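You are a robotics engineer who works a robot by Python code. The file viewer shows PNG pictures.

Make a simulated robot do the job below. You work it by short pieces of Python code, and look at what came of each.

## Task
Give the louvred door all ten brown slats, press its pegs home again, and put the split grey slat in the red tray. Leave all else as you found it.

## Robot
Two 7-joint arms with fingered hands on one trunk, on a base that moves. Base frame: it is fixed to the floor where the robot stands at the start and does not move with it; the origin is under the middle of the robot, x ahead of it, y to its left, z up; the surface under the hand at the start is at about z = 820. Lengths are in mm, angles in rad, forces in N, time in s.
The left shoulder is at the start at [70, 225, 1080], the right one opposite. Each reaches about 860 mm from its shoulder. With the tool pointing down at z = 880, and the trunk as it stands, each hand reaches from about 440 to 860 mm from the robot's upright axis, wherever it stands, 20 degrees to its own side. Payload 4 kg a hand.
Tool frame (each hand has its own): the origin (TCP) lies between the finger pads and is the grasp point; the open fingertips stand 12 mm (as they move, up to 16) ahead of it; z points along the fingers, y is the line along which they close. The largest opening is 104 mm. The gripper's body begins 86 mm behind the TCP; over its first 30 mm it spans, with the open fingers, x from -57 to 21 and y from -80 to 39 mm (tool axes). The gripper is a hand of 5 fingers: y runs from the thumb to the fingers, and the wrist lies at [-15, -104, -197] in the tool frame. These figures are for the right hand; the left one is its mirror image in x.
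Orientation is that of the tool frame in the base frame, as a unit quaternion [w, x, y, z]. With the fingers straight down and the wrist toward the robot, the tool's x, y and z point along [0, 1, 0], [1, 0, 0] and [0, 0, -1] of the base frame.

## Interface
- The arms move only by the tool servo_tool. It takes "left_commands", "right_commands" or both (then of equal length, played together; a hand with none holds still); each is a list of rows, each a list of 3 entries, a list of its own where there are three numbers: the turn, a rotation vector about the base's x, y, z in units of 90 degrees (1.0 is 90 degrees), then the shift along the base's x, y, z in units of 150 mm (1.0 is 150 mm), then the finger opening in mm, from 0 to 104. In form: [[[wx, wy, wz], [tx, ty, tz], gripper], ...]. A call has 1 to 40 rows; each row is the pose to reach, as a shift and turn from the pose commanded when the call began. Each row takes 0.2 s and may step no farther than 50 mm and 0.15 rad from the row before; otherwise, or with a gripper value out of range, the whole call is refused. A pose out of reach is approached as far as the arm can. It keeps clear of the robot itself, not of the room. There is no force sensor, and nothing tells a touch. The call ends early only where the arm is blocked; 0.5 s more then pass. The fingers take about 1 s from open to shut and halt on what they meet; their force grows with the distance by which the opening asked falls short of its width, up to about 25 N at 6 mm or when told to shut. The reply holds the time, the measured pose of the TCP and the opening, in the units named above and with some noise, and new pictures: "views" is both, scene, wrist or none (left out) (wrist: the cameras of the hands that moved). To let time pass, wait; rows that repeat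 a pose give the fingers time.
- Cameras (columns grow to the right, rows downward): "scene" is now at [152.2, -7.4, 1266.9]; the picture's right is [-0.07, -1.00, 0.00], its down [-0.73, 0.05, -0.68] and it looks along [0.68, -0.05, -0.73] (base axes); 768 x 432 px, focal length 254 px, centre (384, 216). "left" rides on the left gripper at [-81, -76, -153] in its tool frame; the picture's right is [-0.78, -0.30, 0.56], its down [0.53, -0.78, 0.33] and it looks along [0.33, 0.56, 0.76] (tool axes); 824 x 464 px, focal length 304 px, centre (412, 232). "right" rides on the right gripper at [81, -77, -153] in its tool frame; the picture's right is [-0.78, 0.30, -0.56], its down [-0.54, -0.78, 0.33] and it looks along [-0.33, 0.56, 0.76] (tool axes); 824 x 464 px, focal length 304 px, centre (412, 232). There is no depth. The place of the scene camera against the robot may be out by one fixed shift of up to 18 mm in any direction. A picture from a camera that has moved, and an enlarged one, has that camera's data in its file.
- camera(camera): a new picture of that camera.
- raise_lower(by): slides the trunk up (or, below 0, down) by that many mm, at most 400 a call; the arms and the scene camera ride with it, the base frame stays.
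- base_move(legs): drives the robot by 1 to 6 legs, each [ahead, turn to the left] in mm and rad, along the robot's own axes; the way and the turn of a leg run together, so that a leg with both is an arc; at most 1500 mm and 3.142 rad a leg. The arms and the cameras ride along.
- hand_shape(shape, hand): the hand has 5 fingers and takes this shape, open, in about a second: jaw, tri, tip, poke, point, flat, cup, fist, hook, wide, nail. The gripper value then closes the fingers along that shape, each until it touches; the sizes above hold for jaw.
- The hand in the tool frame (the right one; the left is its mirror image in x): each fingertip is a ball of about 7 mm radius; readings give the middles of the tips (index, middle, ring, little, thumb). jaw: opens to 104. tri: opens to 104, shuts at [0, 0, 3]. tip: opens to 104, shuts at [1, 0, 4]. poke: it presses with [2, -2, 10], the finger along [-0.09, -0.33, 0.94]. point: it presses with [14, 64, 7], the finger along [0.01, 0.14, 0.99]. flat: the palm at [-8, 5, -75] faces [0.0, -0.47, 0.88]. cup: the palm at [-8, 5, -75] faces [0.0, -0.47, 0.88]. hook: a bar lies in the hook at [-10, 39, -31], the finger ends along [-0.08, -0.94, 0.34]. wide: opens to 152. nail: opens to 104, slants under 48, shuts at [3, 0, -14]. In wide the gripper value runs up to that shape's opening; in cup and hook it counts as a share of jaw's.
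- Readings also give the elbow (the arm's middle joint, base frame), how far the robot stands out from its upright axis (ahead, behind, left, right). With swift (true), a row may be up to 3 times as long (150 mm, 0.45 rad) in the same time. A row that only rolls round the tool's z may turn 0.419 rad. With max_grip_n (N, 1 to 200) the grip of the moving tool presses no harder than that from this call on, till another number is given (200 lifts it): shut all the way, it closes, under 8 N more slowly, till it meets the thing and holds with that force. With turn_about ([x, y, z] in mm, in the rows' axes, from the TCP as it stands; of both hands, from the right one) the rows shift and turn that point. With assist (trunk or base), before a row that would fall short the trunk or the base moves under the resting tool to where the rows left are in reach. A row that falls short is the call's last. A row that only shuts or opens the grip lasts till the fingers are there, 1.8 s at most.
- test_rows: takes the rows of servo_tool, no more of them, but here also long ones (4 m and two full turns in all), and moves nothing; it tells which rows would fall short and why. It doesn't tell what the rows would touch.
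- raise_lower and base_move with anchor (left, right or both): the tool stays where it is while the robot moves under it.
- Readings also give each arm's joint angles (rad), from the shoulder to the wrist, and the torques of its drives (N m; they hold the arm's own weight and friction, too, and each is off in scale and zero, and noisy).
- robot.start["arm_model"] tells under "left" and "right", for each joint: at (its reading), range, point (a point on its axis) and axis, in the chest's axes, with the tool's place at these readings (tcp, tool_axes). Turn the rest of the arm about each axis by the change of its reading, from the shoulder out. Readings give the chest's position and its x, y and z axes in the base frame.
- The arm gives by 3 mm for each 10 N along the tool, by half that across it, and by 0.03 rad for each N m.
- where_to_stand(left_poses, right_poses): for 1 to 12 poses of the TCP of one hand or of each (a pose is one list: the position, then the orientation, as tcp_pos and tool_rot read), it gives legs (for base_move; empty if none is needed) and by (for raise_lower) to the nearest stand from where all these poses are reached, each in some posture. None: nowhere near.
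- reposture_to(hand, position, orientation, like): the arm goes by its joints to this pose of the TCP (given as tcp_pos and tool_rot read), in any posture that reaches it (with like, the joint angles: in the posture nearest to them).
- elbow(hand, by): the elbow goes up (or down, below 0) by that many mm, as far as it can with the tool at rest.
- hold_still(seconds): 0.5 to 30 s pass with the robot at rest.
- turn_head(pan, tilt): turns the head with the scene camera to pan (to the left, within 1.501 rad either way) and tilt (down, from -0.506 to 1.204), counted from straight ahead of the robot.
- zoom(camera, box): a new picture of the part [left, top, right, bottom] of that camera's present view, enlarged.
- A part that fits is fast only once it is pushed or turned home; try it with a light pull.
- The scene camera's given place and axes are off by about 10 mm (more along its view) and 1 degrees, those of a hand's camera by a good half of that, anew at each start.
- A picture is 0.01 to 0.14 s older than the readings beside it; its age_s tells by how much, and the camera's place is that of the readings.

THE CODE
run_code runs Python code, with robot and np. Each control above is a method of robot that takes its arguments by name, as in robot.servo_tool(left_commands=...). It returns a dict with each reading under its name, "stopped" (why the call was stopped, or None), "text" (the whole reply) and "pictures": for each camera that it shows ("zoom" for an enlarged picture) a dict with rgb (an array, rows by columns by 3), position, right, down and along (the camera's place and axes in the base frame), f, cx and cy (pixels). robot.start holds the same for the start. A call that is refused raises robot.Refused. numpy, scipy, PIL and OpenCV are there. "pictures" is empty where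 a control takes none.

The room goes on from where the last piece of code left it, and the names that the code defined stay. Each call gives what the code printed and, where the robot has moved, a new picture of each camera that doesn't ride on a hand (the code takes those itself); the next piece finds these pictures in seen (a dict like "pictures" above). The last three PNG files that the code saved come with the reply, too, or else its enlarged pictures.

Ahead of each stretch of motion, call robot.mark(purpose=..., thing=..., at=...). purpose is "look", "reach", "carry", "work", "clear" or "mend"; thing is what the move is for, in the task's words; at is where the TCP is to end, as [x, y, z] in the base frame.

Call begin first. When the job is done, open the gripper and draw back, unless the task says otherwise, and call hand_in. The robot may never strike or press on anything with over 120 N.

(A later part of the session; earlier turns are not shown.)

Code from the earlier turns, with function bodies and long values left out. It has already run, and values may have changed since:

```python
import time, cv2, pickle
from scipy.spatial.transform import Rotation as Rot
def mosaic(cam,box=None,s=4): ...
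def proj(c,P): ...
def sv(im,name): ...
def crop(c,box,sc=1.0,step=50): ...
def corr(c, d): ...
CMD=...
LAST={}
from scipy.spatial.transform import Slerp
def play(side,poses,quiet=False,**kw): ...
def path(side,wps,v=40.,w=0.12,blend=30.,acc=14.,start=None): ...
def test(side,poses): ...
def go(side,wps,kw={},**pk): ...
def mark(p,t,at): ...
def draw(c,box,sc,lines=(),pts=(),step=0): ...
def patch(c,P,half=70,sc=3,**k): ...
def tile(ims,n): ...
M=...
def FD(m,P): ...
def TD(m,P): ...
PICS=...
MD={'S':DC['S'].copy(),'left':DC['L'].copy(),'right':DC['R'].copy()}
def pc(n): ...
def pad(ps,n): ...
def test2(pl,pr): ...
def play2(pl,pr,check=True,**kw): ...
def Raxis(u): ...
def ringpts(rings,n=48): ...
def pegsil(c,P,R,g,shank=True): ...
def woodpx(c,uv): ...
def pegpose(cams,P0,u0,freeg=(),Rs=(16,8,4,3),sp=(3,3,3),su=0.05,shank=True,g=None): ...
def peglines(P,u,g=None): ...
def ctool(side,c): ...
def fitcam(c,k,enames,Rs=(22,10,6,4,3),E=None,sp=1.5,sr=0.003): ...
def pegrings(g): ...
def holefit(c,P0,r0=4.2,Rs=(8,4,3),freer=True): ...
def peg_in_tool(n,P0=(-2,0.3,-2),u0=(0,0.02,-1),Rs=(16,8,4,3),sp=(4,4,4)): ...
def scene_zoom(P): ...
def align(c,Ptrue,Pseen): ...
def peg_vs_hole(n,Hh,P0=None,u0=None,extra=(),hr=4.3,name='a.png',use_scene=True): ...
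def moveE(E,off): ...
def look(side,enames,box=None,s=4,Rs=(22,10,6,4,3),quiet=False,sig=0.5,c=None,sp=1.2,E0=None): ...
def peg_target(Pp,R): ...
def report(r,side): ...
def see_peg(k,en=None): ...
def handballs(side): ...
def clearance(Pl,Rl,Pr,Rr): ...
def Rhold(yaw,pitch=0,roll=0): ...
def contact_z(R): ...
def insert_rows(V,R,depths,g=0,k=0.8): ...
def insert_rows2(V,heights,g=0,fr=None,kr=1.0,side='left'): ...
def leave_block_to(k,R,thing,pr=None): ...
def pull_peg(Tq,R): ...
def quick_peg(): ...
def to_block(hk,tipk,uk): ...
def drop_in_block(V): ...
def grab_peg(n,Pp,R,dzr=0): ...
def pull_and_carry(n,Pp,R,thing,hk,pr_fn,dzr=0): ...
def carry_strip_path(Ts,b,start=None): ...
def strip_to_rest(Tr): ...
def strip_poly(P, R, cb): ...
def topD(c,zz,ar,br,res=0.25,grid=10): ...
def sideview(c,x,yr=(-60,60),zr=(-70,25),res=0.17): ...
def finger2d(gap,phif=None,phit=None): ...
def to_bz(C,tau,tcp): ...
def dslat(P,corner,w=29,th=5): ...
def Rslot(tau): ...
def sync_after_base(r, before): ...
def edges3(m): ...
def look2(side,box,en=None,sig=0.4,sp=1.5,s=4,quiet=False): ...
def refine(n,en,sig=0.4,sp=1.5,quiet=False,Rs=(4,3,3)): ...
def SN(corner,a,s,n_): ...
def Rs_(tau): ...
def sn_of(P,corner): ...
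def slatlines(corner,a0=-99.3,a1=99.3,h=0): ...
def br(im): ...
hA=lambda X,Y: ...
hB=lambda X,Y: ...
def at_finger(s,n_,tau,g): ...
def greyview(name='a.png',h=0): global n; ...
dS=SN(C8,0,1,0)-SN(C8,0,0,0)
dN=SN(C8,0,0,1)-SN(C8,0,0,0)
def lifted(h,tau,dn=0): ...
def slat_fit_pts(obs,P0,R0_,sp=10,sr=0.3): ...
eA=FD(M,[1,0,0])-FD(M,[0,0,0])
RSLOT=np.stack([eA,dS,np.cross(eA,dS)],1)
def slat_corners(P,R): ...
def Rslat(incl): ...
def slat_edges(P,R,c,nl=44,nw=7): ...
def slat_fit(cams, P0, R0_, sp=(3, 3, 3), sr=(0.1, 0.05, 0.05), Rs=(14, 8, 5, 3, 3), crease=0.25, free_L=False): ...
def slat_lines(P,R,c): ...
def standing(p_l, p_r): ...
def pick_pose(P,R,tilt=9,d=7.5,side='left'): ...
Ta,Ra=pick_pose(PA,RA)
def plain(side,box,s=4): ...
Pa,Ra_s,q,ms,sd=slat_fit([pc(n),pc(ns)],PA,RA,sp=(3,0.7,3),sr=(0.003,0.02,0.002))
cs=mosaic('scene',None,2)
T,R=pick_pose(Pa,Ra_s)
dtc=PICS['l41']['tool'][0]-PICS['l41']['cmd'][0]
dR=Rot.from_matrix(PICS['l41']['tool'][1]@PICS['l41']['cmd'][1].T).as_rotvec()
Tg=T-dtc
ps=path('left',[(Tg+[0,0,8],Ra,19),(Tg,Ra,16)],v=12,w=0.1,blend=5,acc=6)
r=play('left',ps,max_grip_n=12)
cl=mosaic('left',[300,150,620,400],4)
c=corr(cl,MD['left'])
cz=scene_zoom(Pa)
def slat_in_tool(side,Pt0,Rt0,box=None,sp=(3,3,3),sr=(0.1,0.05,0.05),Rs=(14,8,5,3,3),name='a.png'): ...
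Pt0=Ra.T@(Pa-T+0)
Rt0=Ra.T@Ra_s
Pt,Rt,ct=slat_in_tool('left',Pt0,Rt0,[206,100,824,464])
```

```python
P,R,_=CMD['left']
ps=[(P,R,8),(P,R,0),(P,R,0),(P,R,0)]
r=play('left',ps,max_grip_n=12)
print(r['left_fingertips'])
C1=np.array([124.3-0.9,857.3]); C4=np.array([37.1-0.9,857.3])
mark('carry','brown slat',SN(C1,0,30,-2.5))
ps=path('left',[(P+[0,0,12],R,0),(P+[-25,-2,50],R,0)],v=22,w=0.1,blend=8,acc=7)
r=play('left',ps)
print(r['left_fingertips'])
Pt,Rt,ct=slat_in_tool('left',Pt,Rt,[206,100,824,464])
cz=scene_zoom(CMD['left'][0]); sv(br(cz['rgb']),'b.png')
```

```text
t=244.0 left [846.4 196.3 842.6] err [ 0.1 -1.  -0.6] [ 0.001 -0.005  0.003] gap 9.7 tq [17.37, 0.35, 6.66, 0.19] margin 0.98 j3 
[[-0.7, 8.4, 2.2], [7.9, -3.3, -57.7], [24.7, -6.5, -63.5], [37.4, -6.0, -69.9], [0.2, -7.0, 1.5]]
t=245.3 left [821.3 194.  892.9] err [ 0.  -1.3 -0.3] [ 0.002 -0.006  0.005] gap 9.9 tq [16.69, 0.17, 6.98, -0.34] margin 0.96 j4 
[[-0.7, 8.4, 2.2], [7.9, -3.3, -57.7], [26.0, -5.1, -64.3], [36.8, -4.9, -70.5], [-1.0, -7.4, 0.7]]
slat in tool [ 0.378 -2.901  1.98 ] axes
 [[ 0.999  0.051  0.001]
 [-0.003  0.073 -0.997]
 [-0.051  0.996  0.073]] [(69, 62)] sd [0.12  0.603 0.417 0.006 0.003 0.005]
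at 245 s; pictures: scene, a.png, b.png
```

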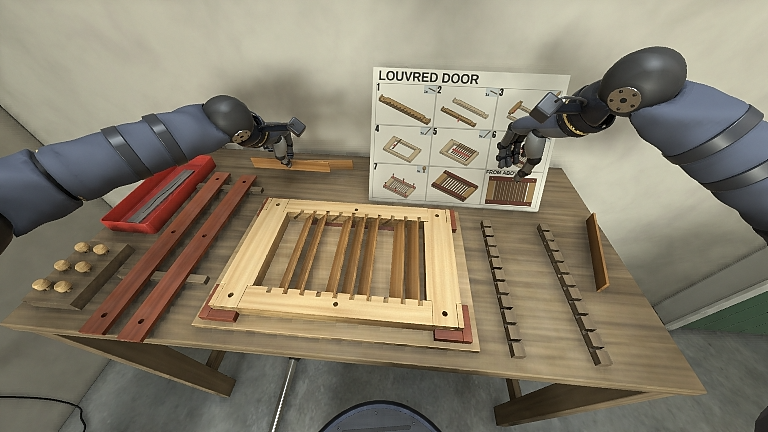

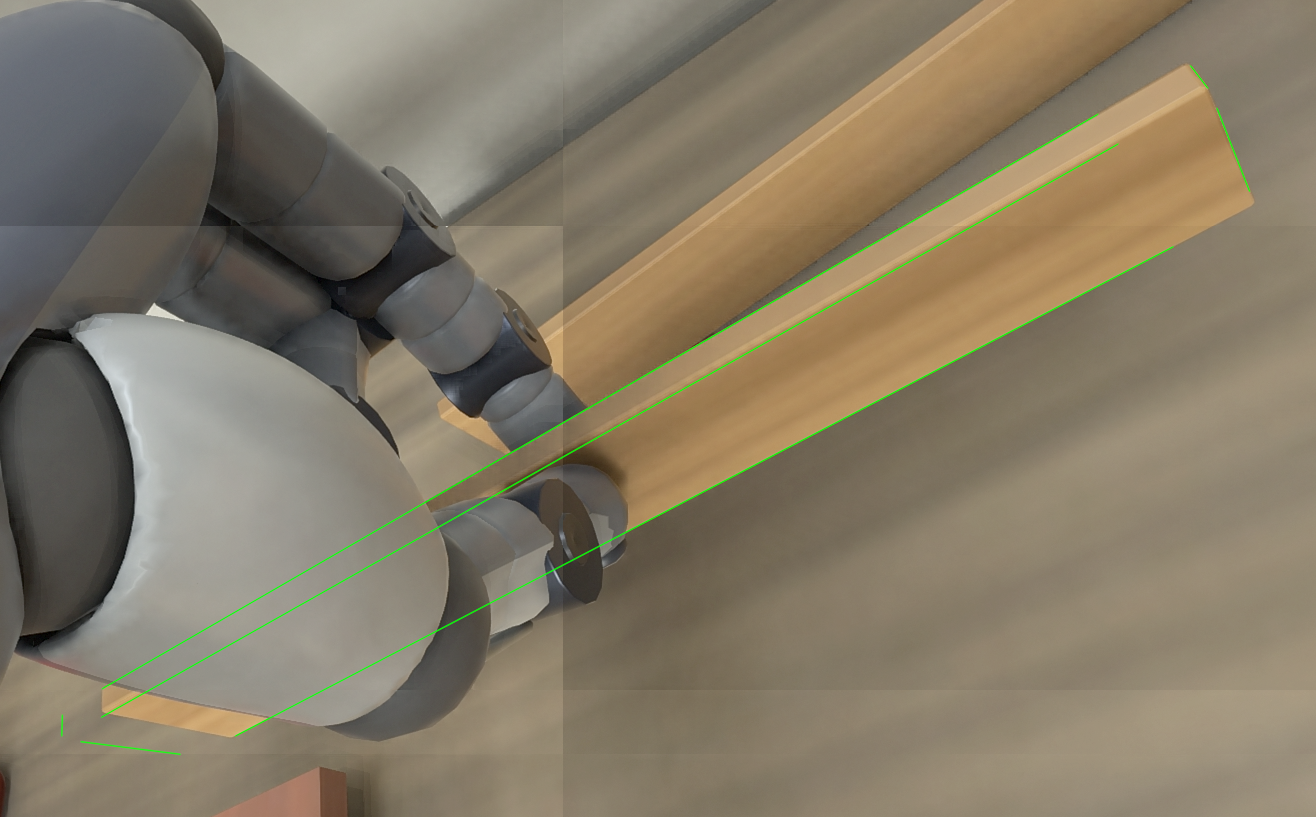

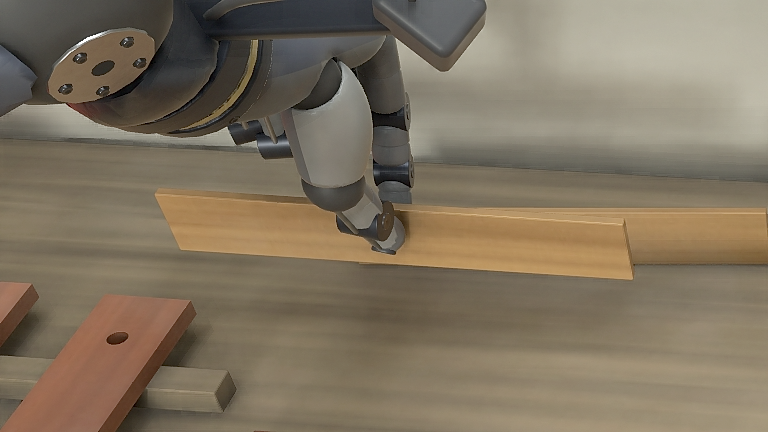

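```python
uv=proj(ct,slat_corners(Pt,Rt)); b=[max(uv[:,0].min()-60,0),max(uv[:,1].min()-60,0),min(uv[:,0].max()+60,3296),min(uv[:,1].max()+60,1856)]
sc=min(1,1400/(b[2]-b[0])); o=np.array([int(b[0]),int(b[1])]); U=lambda p:np.array(p)/sc+o
obs=[(ct,(1,1,1),U((103,690)),3),(ct,(1,1,-1),U((102,712)),3),(ct,(1,-1,-1),U((233,737)),3),(ct,(-1,1,1),U((1188,64)),3),(ct,(-1,1,-1),U((1207,87)),3),(ct,(-1,-1,-1),U((1254,202)),3)]
P1,R1,res=slat_fit_pts(obs,Pt,Rt); print(P1,R1.T,res)
P2,R2,q,ms,sd=slat_fit([ct],P1,R1,Rs=(5,3,3)); print(P2,R2.T,q,sd)
sv(br(draw(ct,b,sc,lines=slat_lines(P2,R2,ct))),'a.png')
```

```text
[-0.659  1.166 10.048] [[ 0.999  0.051  0.002]
 [-0.003  0.099 -0.995]
 [-0.051  0.994  0.1  ]] [ 0.3 -0.9  0.4  0.9 -0.7  0.1 -0.6 -0.9  0.4  0.9  0.1 -0. ]
[-0.813  1.02   9.963] [[ 0.999  0.052 -0.003]
 [-0.009  0.118 -0.993]
 [-0.051  0.992  0.118]] [(75, 68)] [0.085 0.36  0.218 0.004 0.003 0.004]
at 245 s; pictures: a.png
```

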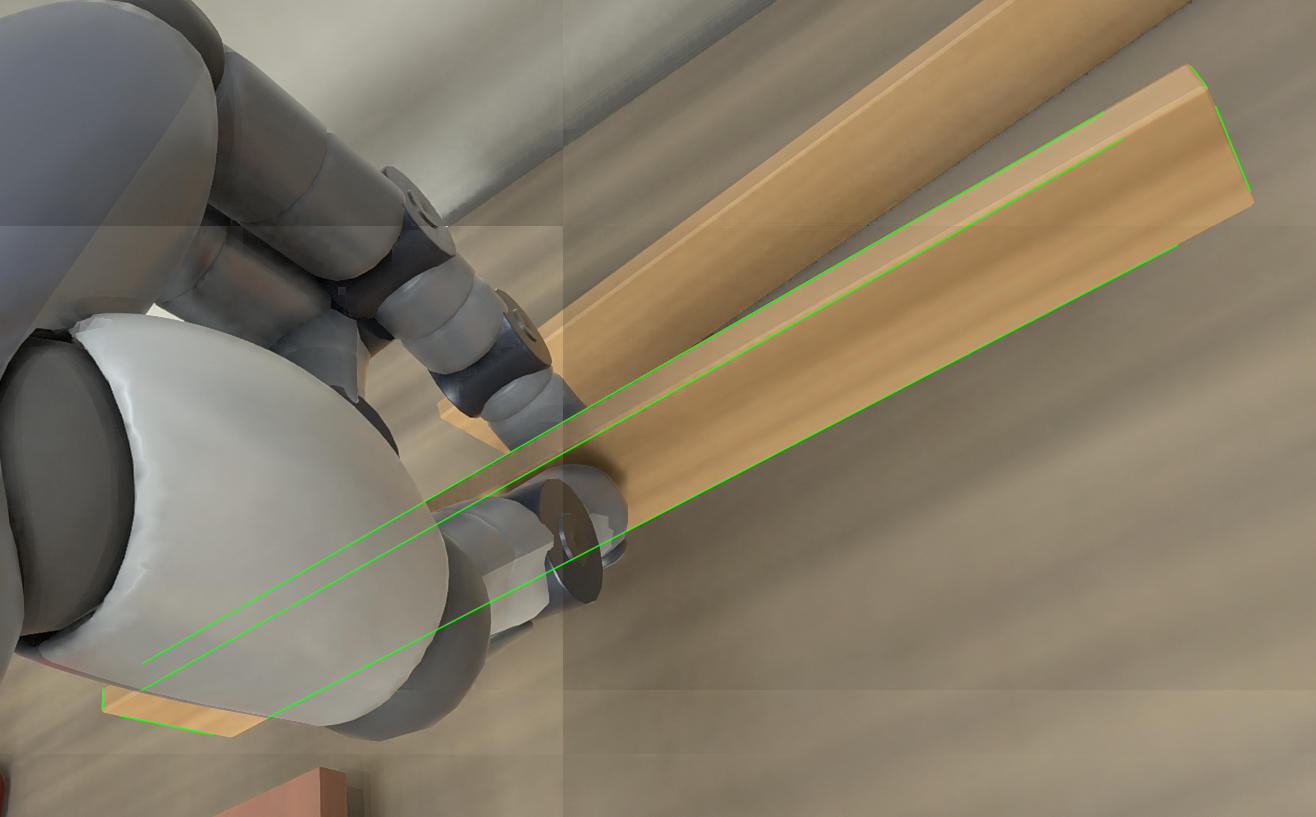

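```python
ST={'left':(P2.copy(),R2.copy())}
def tool_for(side,Ps,Rs):
    Pt_,Rt_=ST[side]; R=Rs@Rt_.T; return Ps-R@Pt_,R
def slot_pose(C,h,dn=0,da=0): return SN(C,da,h-14.5,-2.5+dn)
Ph,Rh=tool_for('left',slot_pose(C1,44,1.5),RSLOT)
print(Ph,TD(M,Ph),Rh.T, np.degrees(np.arccos(-Rh[2,2])))
P,R,_=CMD['left']
sl=Slerp([0,1],Rot.from_matrix([R,Rh]))
wps=[(FD(M,[170,175,915]),sl(0.15).as_matrix(),0),(Ph+dS*22+[0,0,8]+eA*20,sl(0.93).as_matrix(),0),(Ph,Rh,0,14)]
ps=path('left',wps,v=34,w=0.11,blend=40,acc=8); print(len(ps),test('left',ps))
for p,Rr,g in ps:
    K=TD(M,slat_corners(p+Rr@P2,Rr@R2)); print(np.round(TD(M,p)),'minz %.0f amax %.0f bmin %.0f'%(K[:,2].min(),K[:,0].max(),K[:,1].min()), round(clearance(p,Rr,*CMD['right'][:2])))
```

```text
[583.115 137.462 885.933] [  0.784  96.502 885.933] [[ 0.995 -0.099  0.03 ]
 [-0.06  -0.784 -0.618]
 [ 0.085  0.613 -0.785]] 38.23369679451803
21 every row is in reach
left fingertips at the last pose, as now bent (base frame): [[582.0, 132.0, 881.0], [586.0, 103.0, 935.0], [603.0, 99.0, 942.0], [614.0, 95.0, 947.0], [583.0, 143.0, 891.0]]
[223. 186. 895.] minz 869 amax 230 bmin 86 303
[213. 184. 899.] minz 871 amax 224 bmin 84 300
[198. 181. 905.] minz 875 amax 214 bmin 81 295
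[178. 176. 911.] minz 878 amax 202 bmin 77 289
[162. 169. 914.] minz 878 amax 195 bmin 72 285
[150. 162. 914.] minz 876 amax 192 bmin 68 281
[138. 155. 914.] minz 874 amax 188 bmin 64 278
[126. 147. 913.] minz 872 amax 185 bmin 61 275
[114. 140. 913.] minz 871 amax 180 bmin 60 272
[103. 132. 913.] minz 871 amax 175 bmin 58 269
[ 91. 125. 912.] minz 871 amax 170 bmin 58 267
[ 79. 118. 912.] minz 872 amax 164 bmin 58 265
[ 67. 110. 911.] minz 873 amax 156 bmin 58 263
[ 56. 103. 911.] minz 875 amax 148 bmin 59 260
[ 44.  95. 910.] minz 878 amax 140 bmin 61 258
[ 33.  89. 910.] minz 880 amax 131 bmin 62 244
[ 25.  84. 909.] minz 883 amax 123 bmin 64 234
[ 18.  84. 905.] minz 880 amax 117 bmin 68 230
[ 11.  88. 898.] minz 875 amax 110 bmin 76 231
[  4.  94. 890.] minz 869 amax 103 bmin 85 233
[  1.  97. 886.] minz 865 amax 99 bmin 90 235
at 245 s; pictures: scene
```

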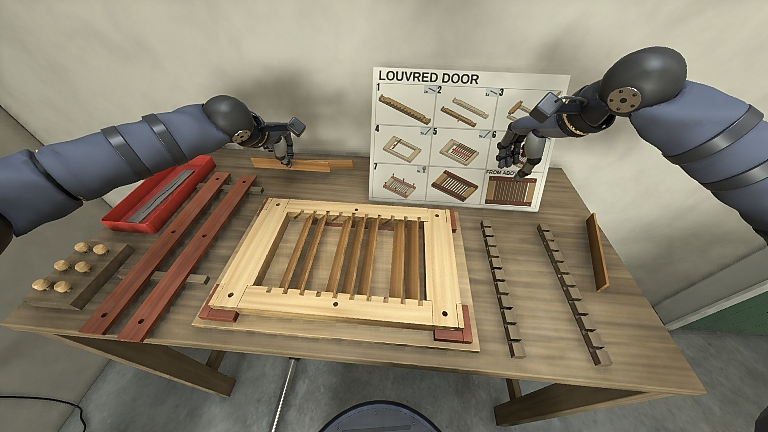

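```python
wps=[(FD(M,[170,175,928]),sl(0.15).as_matrix(),0),(Ph+dS*22+[0,0,12]+eA*20,sl(0.93).as_matrix(),0),(Ph,Rh,0,14)]
mark('carry','brown slat',Ph)
r=go('left',wps,v=34,w=0.11,blend=40,acc=8)
n=look2('left',[0,0,824,464]); ns=look2('scene',[192,108,576,360])
sv(br(cv2.resize(PICS[n]['c']['rgb'],None,fx=0.5,fy=0.5,interpolation=cv2.INTER_AREA)),'a.png')
sv(br(crop(PICS[ns]['c'],[768,600,1900,1350],1.2,0)),'b.png')
```

```text
t=250.0 left [583.2 136.8 886.1] err [ 0.1 -0.7  0.2] [ 0.001 -0.005 -0.001] gap 9.9 tq [15.06, -0.81, 6.34, -0.92] margin 0.47 j6 
l43 d-md [ 0.581  1.071  0.994  0.001  0.002 -0.002] n 226 inl 188 {'railL': [0.0, 0.1, -0.1], 'railR': [-0.2, 0.1, -0.1], 'stileF': [0.3, -0.1, 0.4], 'stileN': [-0.2, -0.1, -0.2]}
   tool [585.028 138.673 886.187] -cmd [1.913 1.212 0.254] [ 0.001 -0.001 -0.002]
s44 d-md [-0.445 -0.401  1.079 -0.    -0.    -0.001] n 365 inl 353 {'railL': [-0.0, 0.1, -0.2], 'railR': [-0.1, 0.0, 0.2], 'stileF': [0.4, -0.1, 0.2], 'stileN': [-0.3, -0.1, -0.2]}
at 250 s; pictures: scene, a.png, b.png
```

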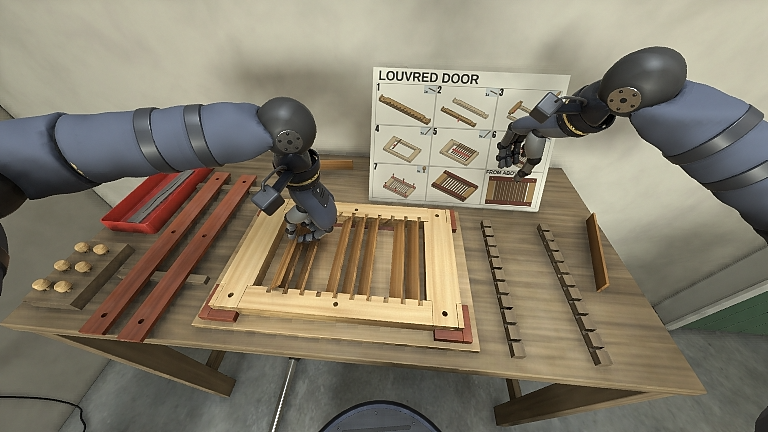

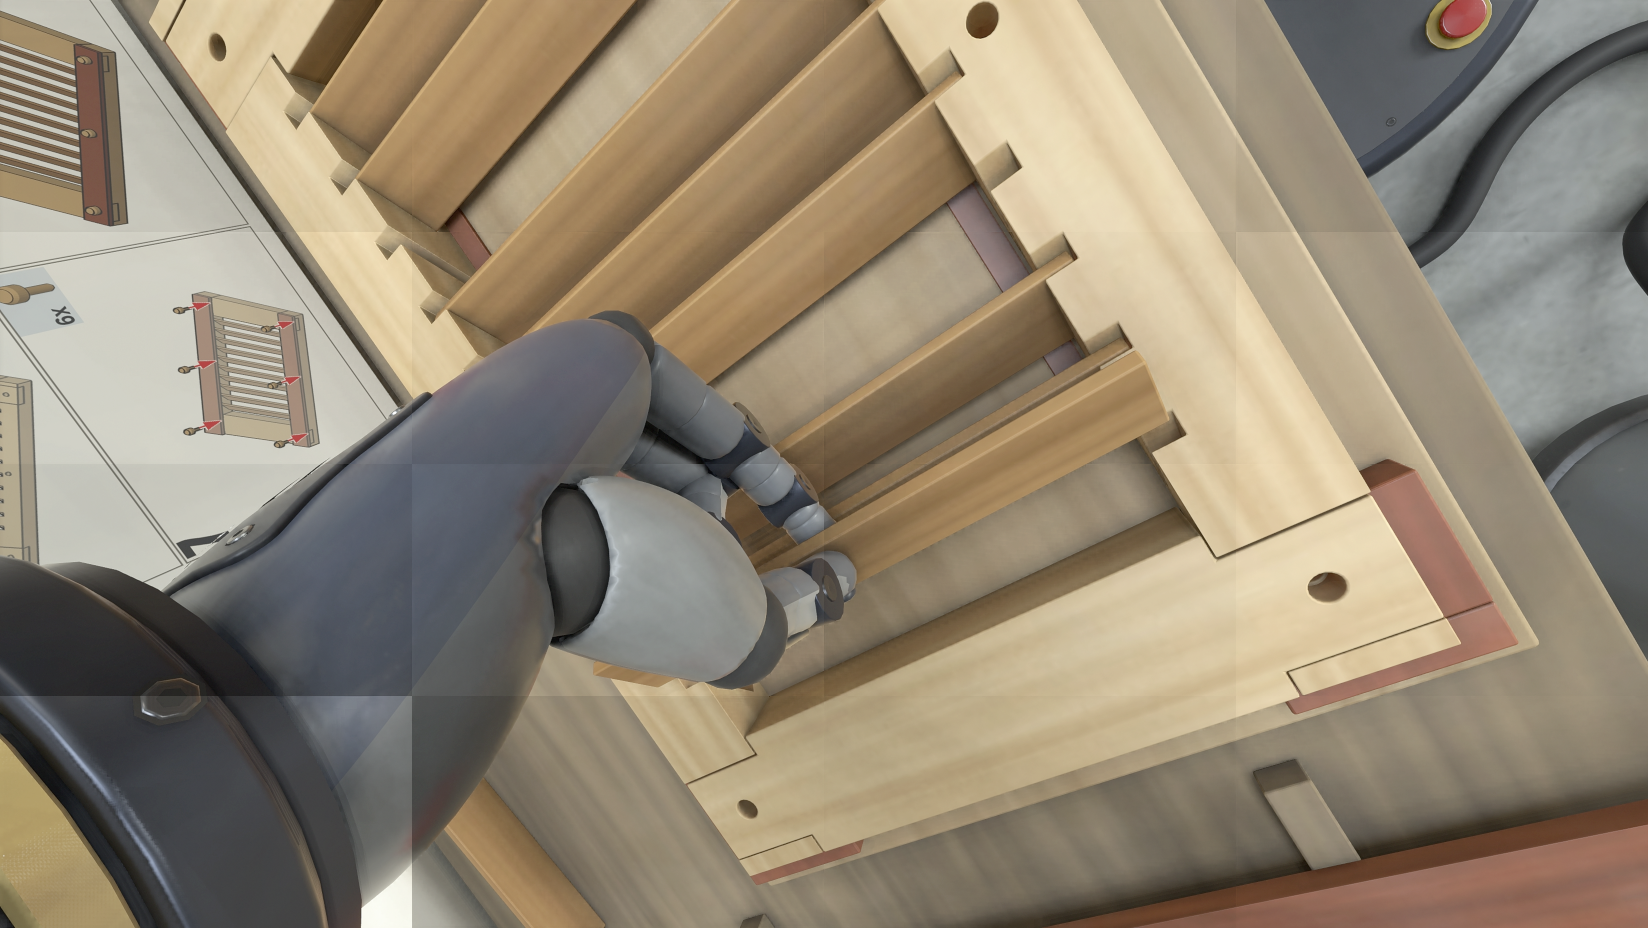

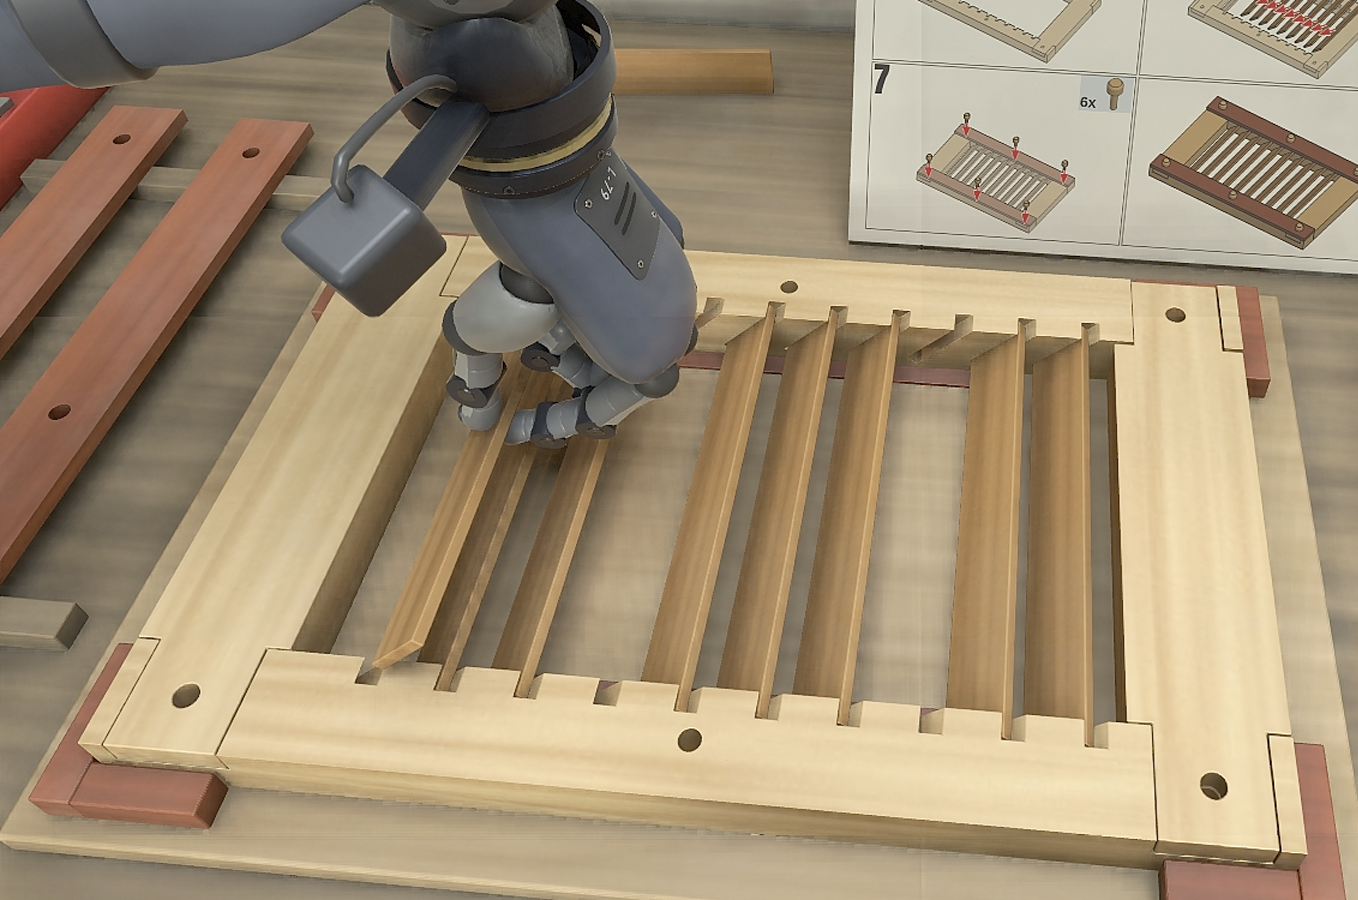

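```python
def mouth(C):
    lip=C[0]+0.9; out=[]
    for sg in(-1,1): out.append(FD(M,np.array([[sg*90.3,lip,858],[sg*100.3,lip,858],[sg*100.3,lip-8.5,858],[sg*90.3,lip-8.5,858]])))
    return out
def slat_state(side,C,n,ns,P0=None,R0=None,sp=(1.5,1.5,1.5),sr=(0.05,0.02,0.02),Rs=(8,5,3,3),store=True,half=75):
    Pt_,Rt_=PICS[n]['tool']
    if P0 is None: P0=Pt_+Rt_@ST[side][0]; R0=Rt_@ST[side][1]
    ch,cs=pc(n),pc(ns)
    P,R,q,ms,sd=slat_fit([ch,cs],P0,R0,sp,sr,Rs)
    pt,rt=Rt_.T@(P-Pt_),Rt_.T@R
    print('in tool',pt,'change',pt-ST[side][0],Rot.from_matrix(ST[side][1].T@rt).as_rotvec(),q,'sd',sd)
    if store: ST[side]=(pt,rt)
    print('rot vs slot (roll about a, about s, about -n)',Rot.from_matrix(RSLOT.T@R).as_rotvec(),'centre',sn_of(P,C))
    for nm,k in(('near',-1),('far',1)):
        print(nm,'bottom lower',sn_of(P+R@[k*99.4,-14.5,2.5],C),'bottom upper',sn_of(P+R@[k*99.4,-14.5,-2.5],C),'top upper',sn_of(P+R@[k*99.4,14.5,-2.5],C))
    ims=[]
    for c in(ch,cs):
        for k in(-1,1):
            Q=P+R@[k*97,-8,0]; hf=half*(1.5 if c is ch else 0.7)
            ims.append(br(patch(c,Q,hf,300/hf,lines=slat_lines(P,R,c)+mouth(C))))
    sv(tile(ims,2),'a.png')
    return P,R
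Ps,Rs_=slat_state('left',C1,n,ns)
```

```text
in tool [-0.882  1.136  9.93 ] change [-0.07   0.116 -0.033] [-0.005  0.001  0.001] [(72, 67), (70, 59)] sd [0.045 0.128 0.076 0.003 0.001 0.002]
rot vs slot (roll about a, about s, about -n) [-0.004  0.     0.003] centre [ 1.679 28.684  0.112]
near bottom lower [-97.674  13.884  -2.486] bottom upper [-97.676  13.862   2.514] top upper [-97.767  42.861   2.644]
far bottom lower [101.125  14.506  -2.42 ] bottom upper [101.123  14.484   2.58 ] top upper [101.032  43.483   2.71 ]
at 250 s; pictures: a.png
```

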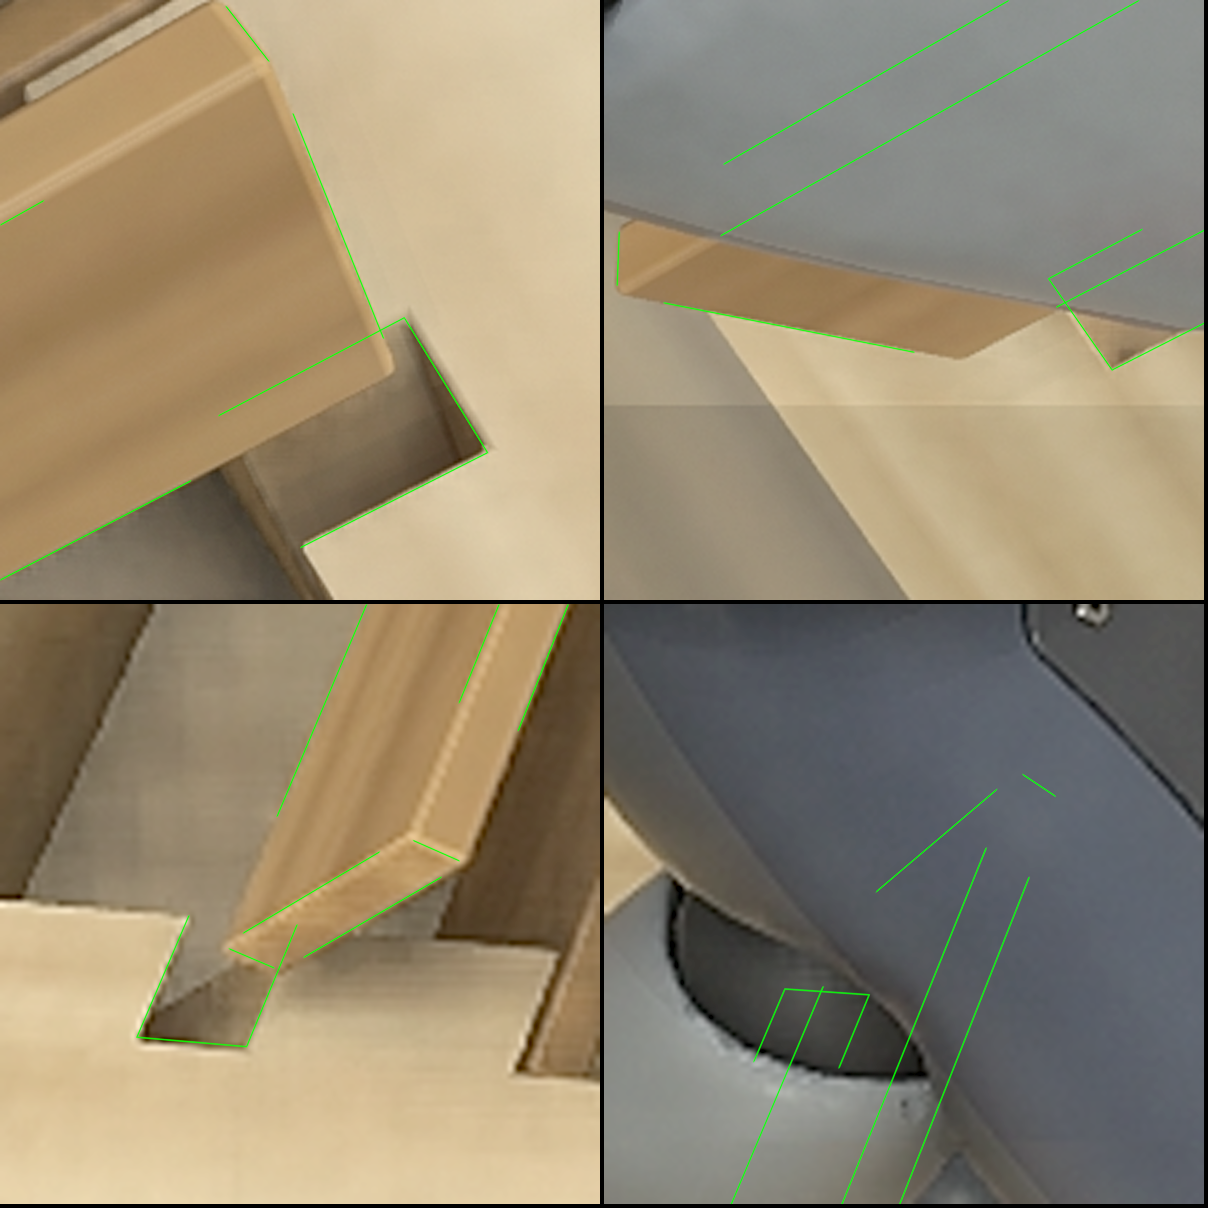

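```python
def slat_move(side,Ps,Rs_,Pgoal,Rgoal=RSLOT,kr=1.0):
    # command pose that takes the slat from (Ps,Rs_) to the goal
    P,R,g=CMD[side]; dR=Rot.from_rotvec(kr*Rot.from_matrix(Rgoal@Rs_.T).as_rotvec()).as_matrix()
    off=R@ST[side][0]
    return P+(Pgoal-Ps)+off-dR@off, dR@R
mark('work','brown slat into its slots',tool_for('left',slot_pose(C1,24),RSLOT)[0])
Pn,Rn=slat_move('left',Ps,Rs_,slot_pose(C1,32.5,1.4,0.05))
ps=path('left',[(Pn,Rn,0)],v=5,w=0.05,acc=3); print(len(ps))
r=play('left',ps)
n=look2('left',[206,0,824,464]); ns=look2('scene',[192,108,576,360],quiet=True)
Ps,Rs_=slat_state('left',C1,n,ns)
```

```text
3
t=250.8 left [584.1 144.4 877.8] err [1.6 0.1 0.3] [-0.003 -0.007 -0.003] gap 9.9 tq [14.1, -0.15, 5.92, -0.91] margin 0.48 j6 
l45 d-md [-0.452 -0.077 -0.715 -0.001  0.002 -0.   ] n 159 inl 135 {'railL': [0.0, 0.1, -0.1], 'railR': [0.0, 0.0, 0.0], 'stileF': [0.2, -0.1, 0.2], 'stileN': [-0.2, -0.0, -0.2]}
   tool [583.643 144.275 878.465] -cmd [ 1.167 -0.007  0.968] [-0.005 -0.003 -0.005]
in tool [-0.931  1.217 10.064] change [-0.048  0.08   0.134] [0.002 0.001 0.   ] [(72, 67), (68, 55)] sd [0.045 0.129 0.077 0.003 0.001 0.002]
rot vs slot (roll about a, about s, about -n) [-0.003  0.001  0.004] centre [-0.524 19.318 -1.669]
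near bottom lower [-99.864   4.432  -4.311] bottom upper [-99.868   4.417   0.689] top upper [-99.983  33.417   0.777]
far bottom lower [98.935  5.219 -4.115] bottom upper [98.93   5.204  0.885] top upper [98.815 34.203  0.973]
at 251 s; pictures: scene, a.png
```

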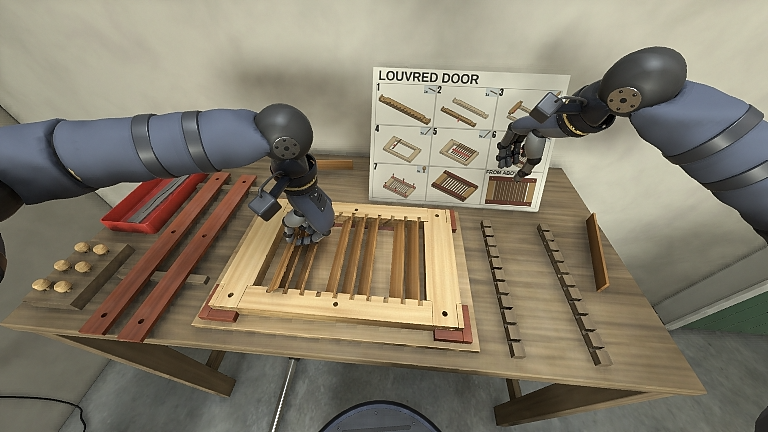

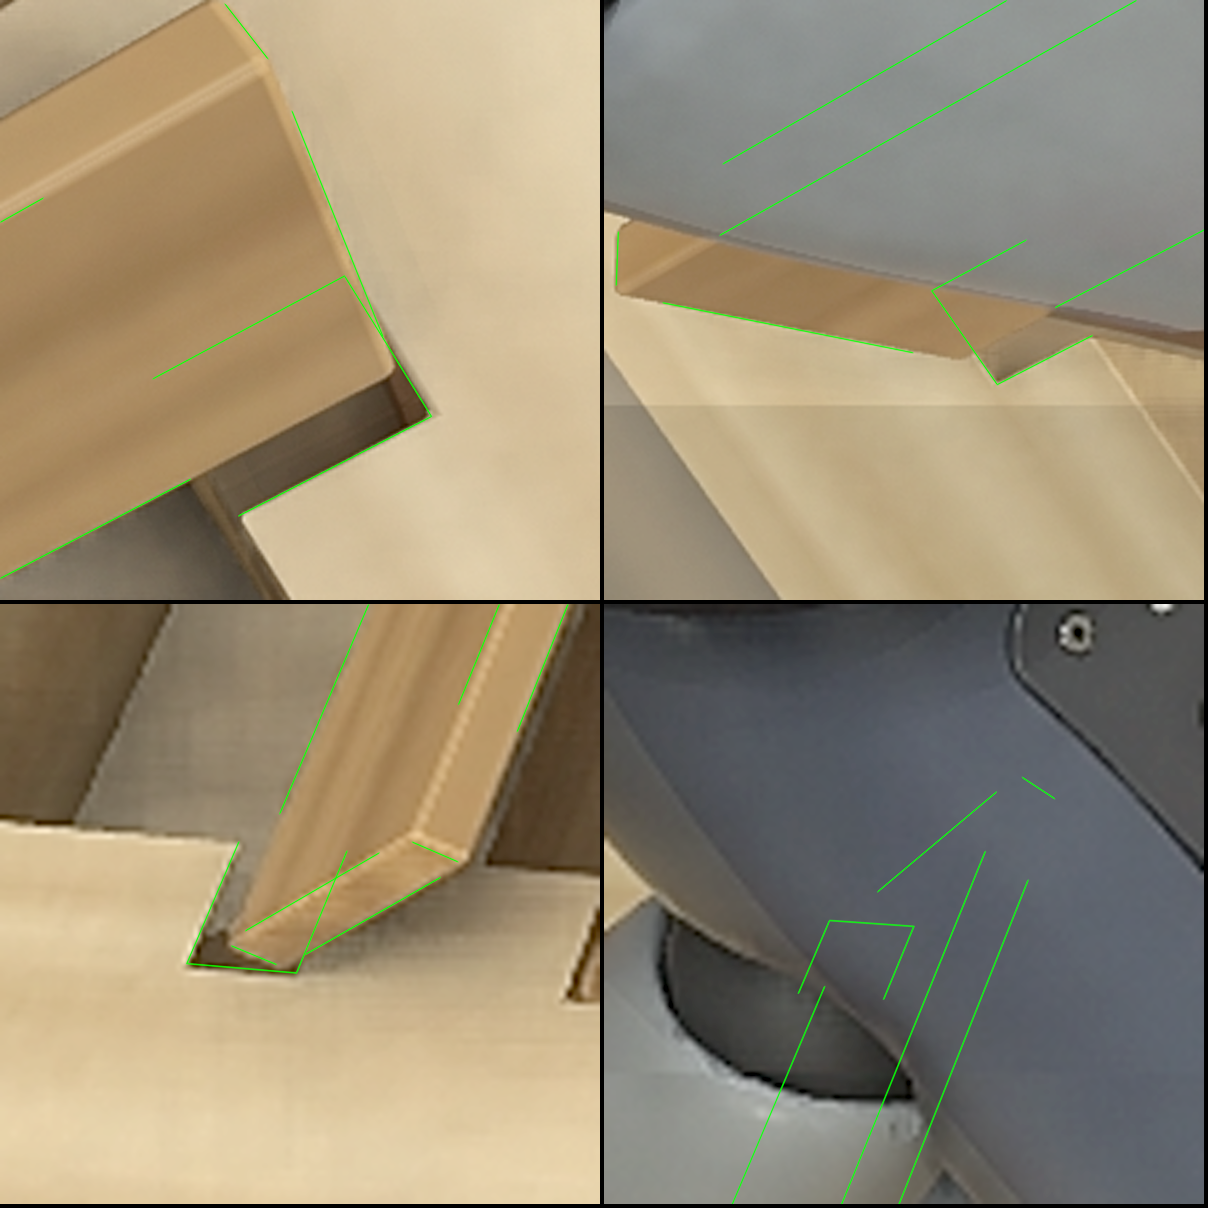

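```python
P1,R1=slat_move('left',Ps,Rs_,slot_pose(C1,31,0.1,0.05),kr=0.7)
P2_,_=slat_move('left',Ps,Rs_,slot_pose(C1,24,0.1,0.05),kr=0.7)
ps=[(P1,R1,0),(P1+(P2_-P1)*0.4,R1,0),(P1+(P2_-P1)*0.8,R1,0),(P2_,R1,0)]
r=play('left',ps)
n=look2('left',[206,0,824,464]); ns=look2('scene',[192,108,576,360],quiet=True)
Ps,Rs_=slat_state('left',C1,n,ns)
cz=scene_zoom(CMD['left'][0]); sv(br(cv2.resize(cz['rgb'],None,fx=1.6,fy=1.6,interpolation=cv2.INTER_CUBIC)),'b.png')
```

```text
t=252.1 left [585.2 149.7 872.2] err [ 1.2 -0.8  2.2] [-0.007  0.    -0.006] gap 7.5 tq [14.42, -0.02, 6.02, -0.76] margin 0.48 j6 
l47 d-md [-0.264 -1.096 -0.296 -0.001  0.002  0.001] n 146 inl 122 {'railL': [0.0, 0.2, -0.0], 'railR': [0.0, -0.0, -0.0], 'stileF': [0.1, -0.0, 0.1], 'stileN': [-0.1, -0.0, -0.2]}
   tool [585.483 151.343 871.035] -cmd [1.503 0.802 1.011] [-0.006  0.004 -0.005]
in tool [-1.096  1.417 10.196] change [-0.165  0.2    0.133] [ 0.001  0.004 -0.009] [(74, 66), (65, 53)] sd [0.049 0.138 0.083 0.003 0.001 0.002]
rot vs slot (roll about a, about s, about -n) [-0.003 -0.    -0.012] centre [ 0.058  8.834 -2.012]
near bottom lower [-99.509  -4.464  -4.528] bottom upper [-99.508  -4.477   0.472] top upper [-99.16   24.521   0.548]
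far bottom lower [99.276 -6.853 -4.573] bottom upper [99.277 -6.866  0.427] top upper [99.626 22.132  0.503]
at 252 s; pictures: scene, a.png, b.png
```

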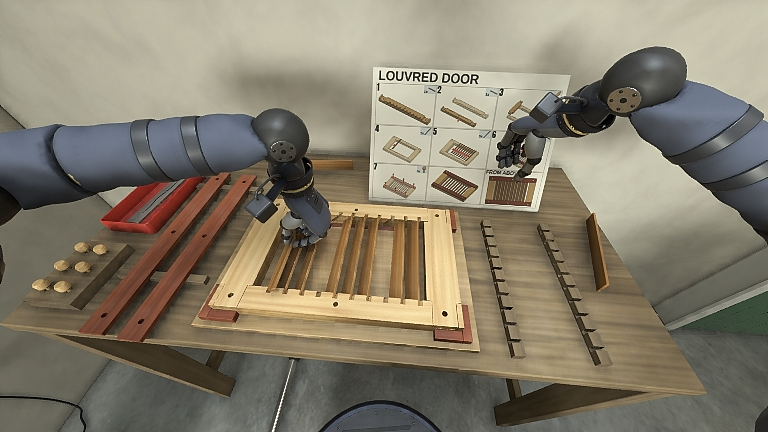

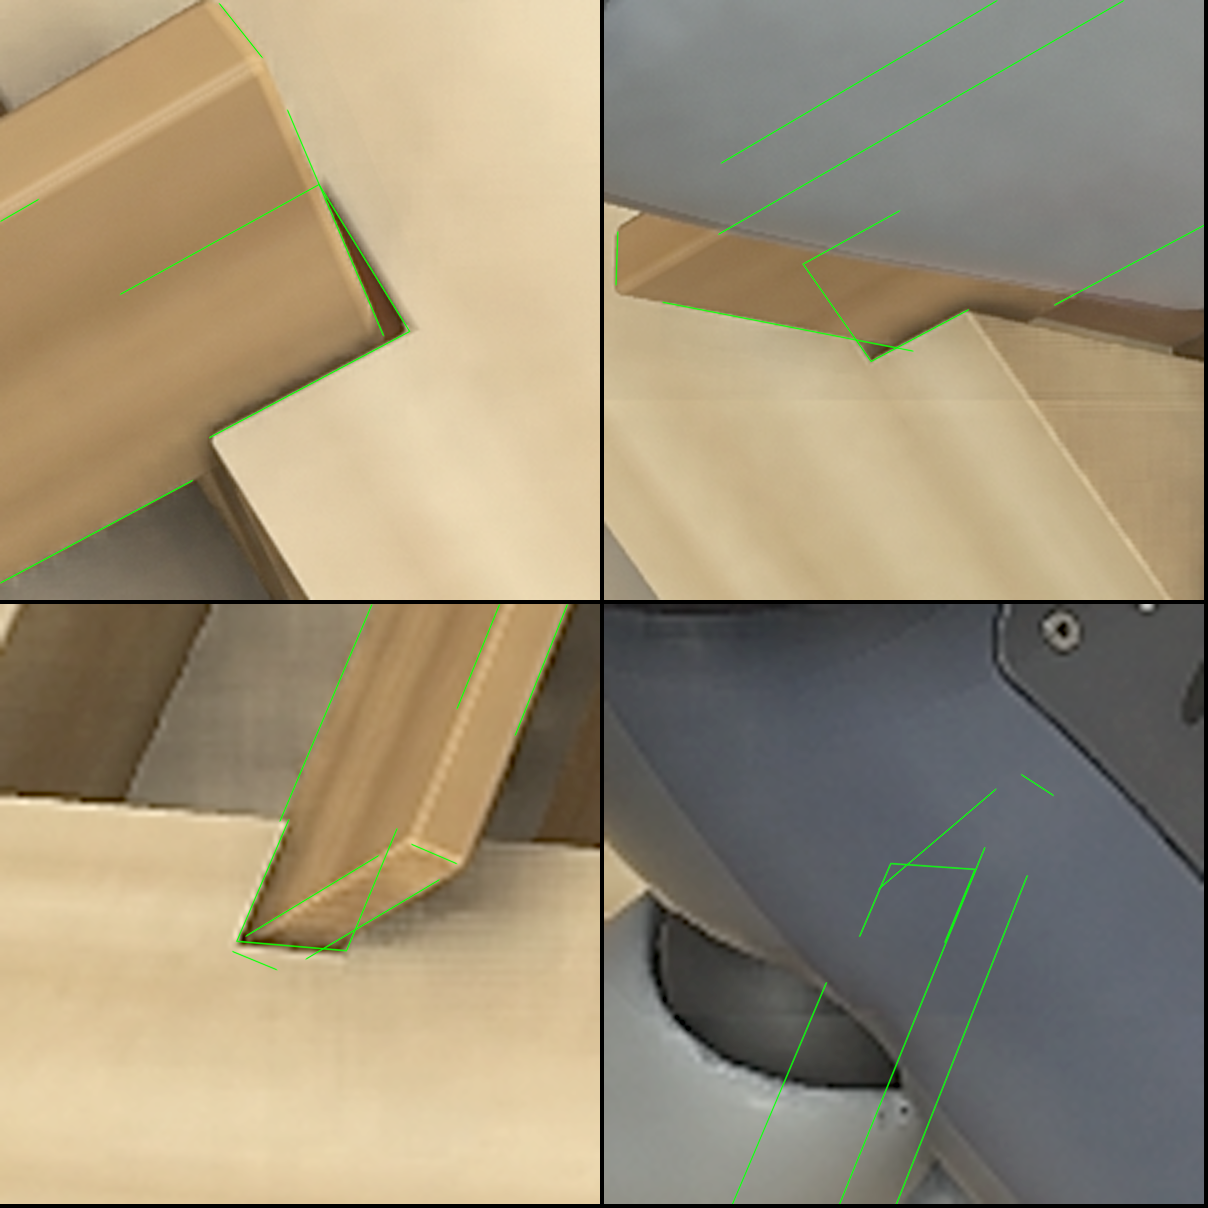

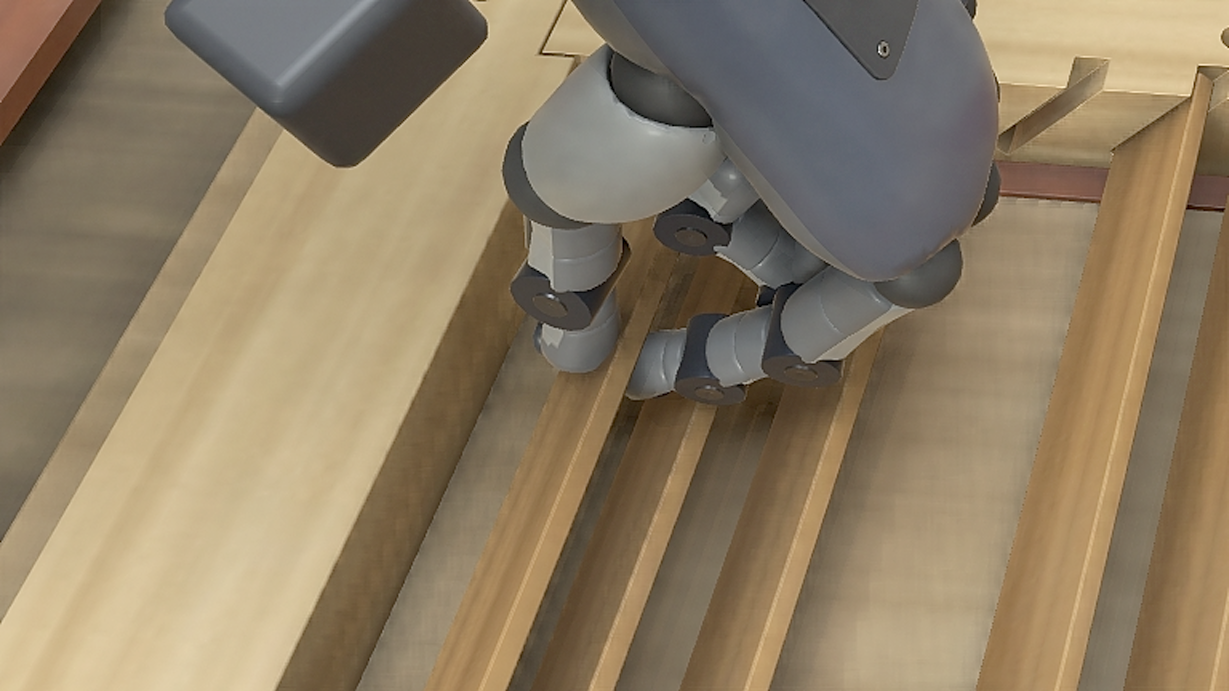

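```python
P,R,_=CMD['left']
ps=[(P,R,8),(P+dN*1.5+dS*1,R,12),(P+dN*3+dS*3,R,15),(P+dN*3+dS*4,R,15)]
r=play('left',ps); print(r['left_fingertips'])
n=look2('left',[206,0,824,464]); ns=look2('scene',[192,108,576,360],quiet=True)
sv(br(crop(PICS[n]['c'],[1000,400,2600,1600],0.8,0)),'a.png')
sv(br(crop(PICS[ns]['c'],[1000,780,1500,1250],2.2,0)),'b.png')
```

```text
t=253.4 left [583.9 150.5 877.3] err [0.  0.7 2.3] [-0.007  0.001 -0.003] gap 14.1 tq [14.5, -0.85, 6.29, -0.95] margin 0.47 j6 
[[-1.8, 12.9, 4.6], [8.1, -2.9, -55.4], [25.2, -5.5, -61.7], [37.3, -7.1, -68.1], [-0.7, -12.2, 2.1]]
l49 d-md [-0.106  1.081  0.611  0.     0.002 -0.   ] n 151 inl 129 {'railL': [0.0, 0.1, -0.0], 'railR': [0.0, -0.0, 0.0], 'stileF': [0.1, -0.1, 0.2], 'stileN': [-0.2, -0.1, -0.2]}
   tool [583.595 150.474 876.654] -cmd [-0.285  0.634  1.681] [-0.006  0.004 -0.006]
at 253 s; pictures: scene, a.png, b.png
```

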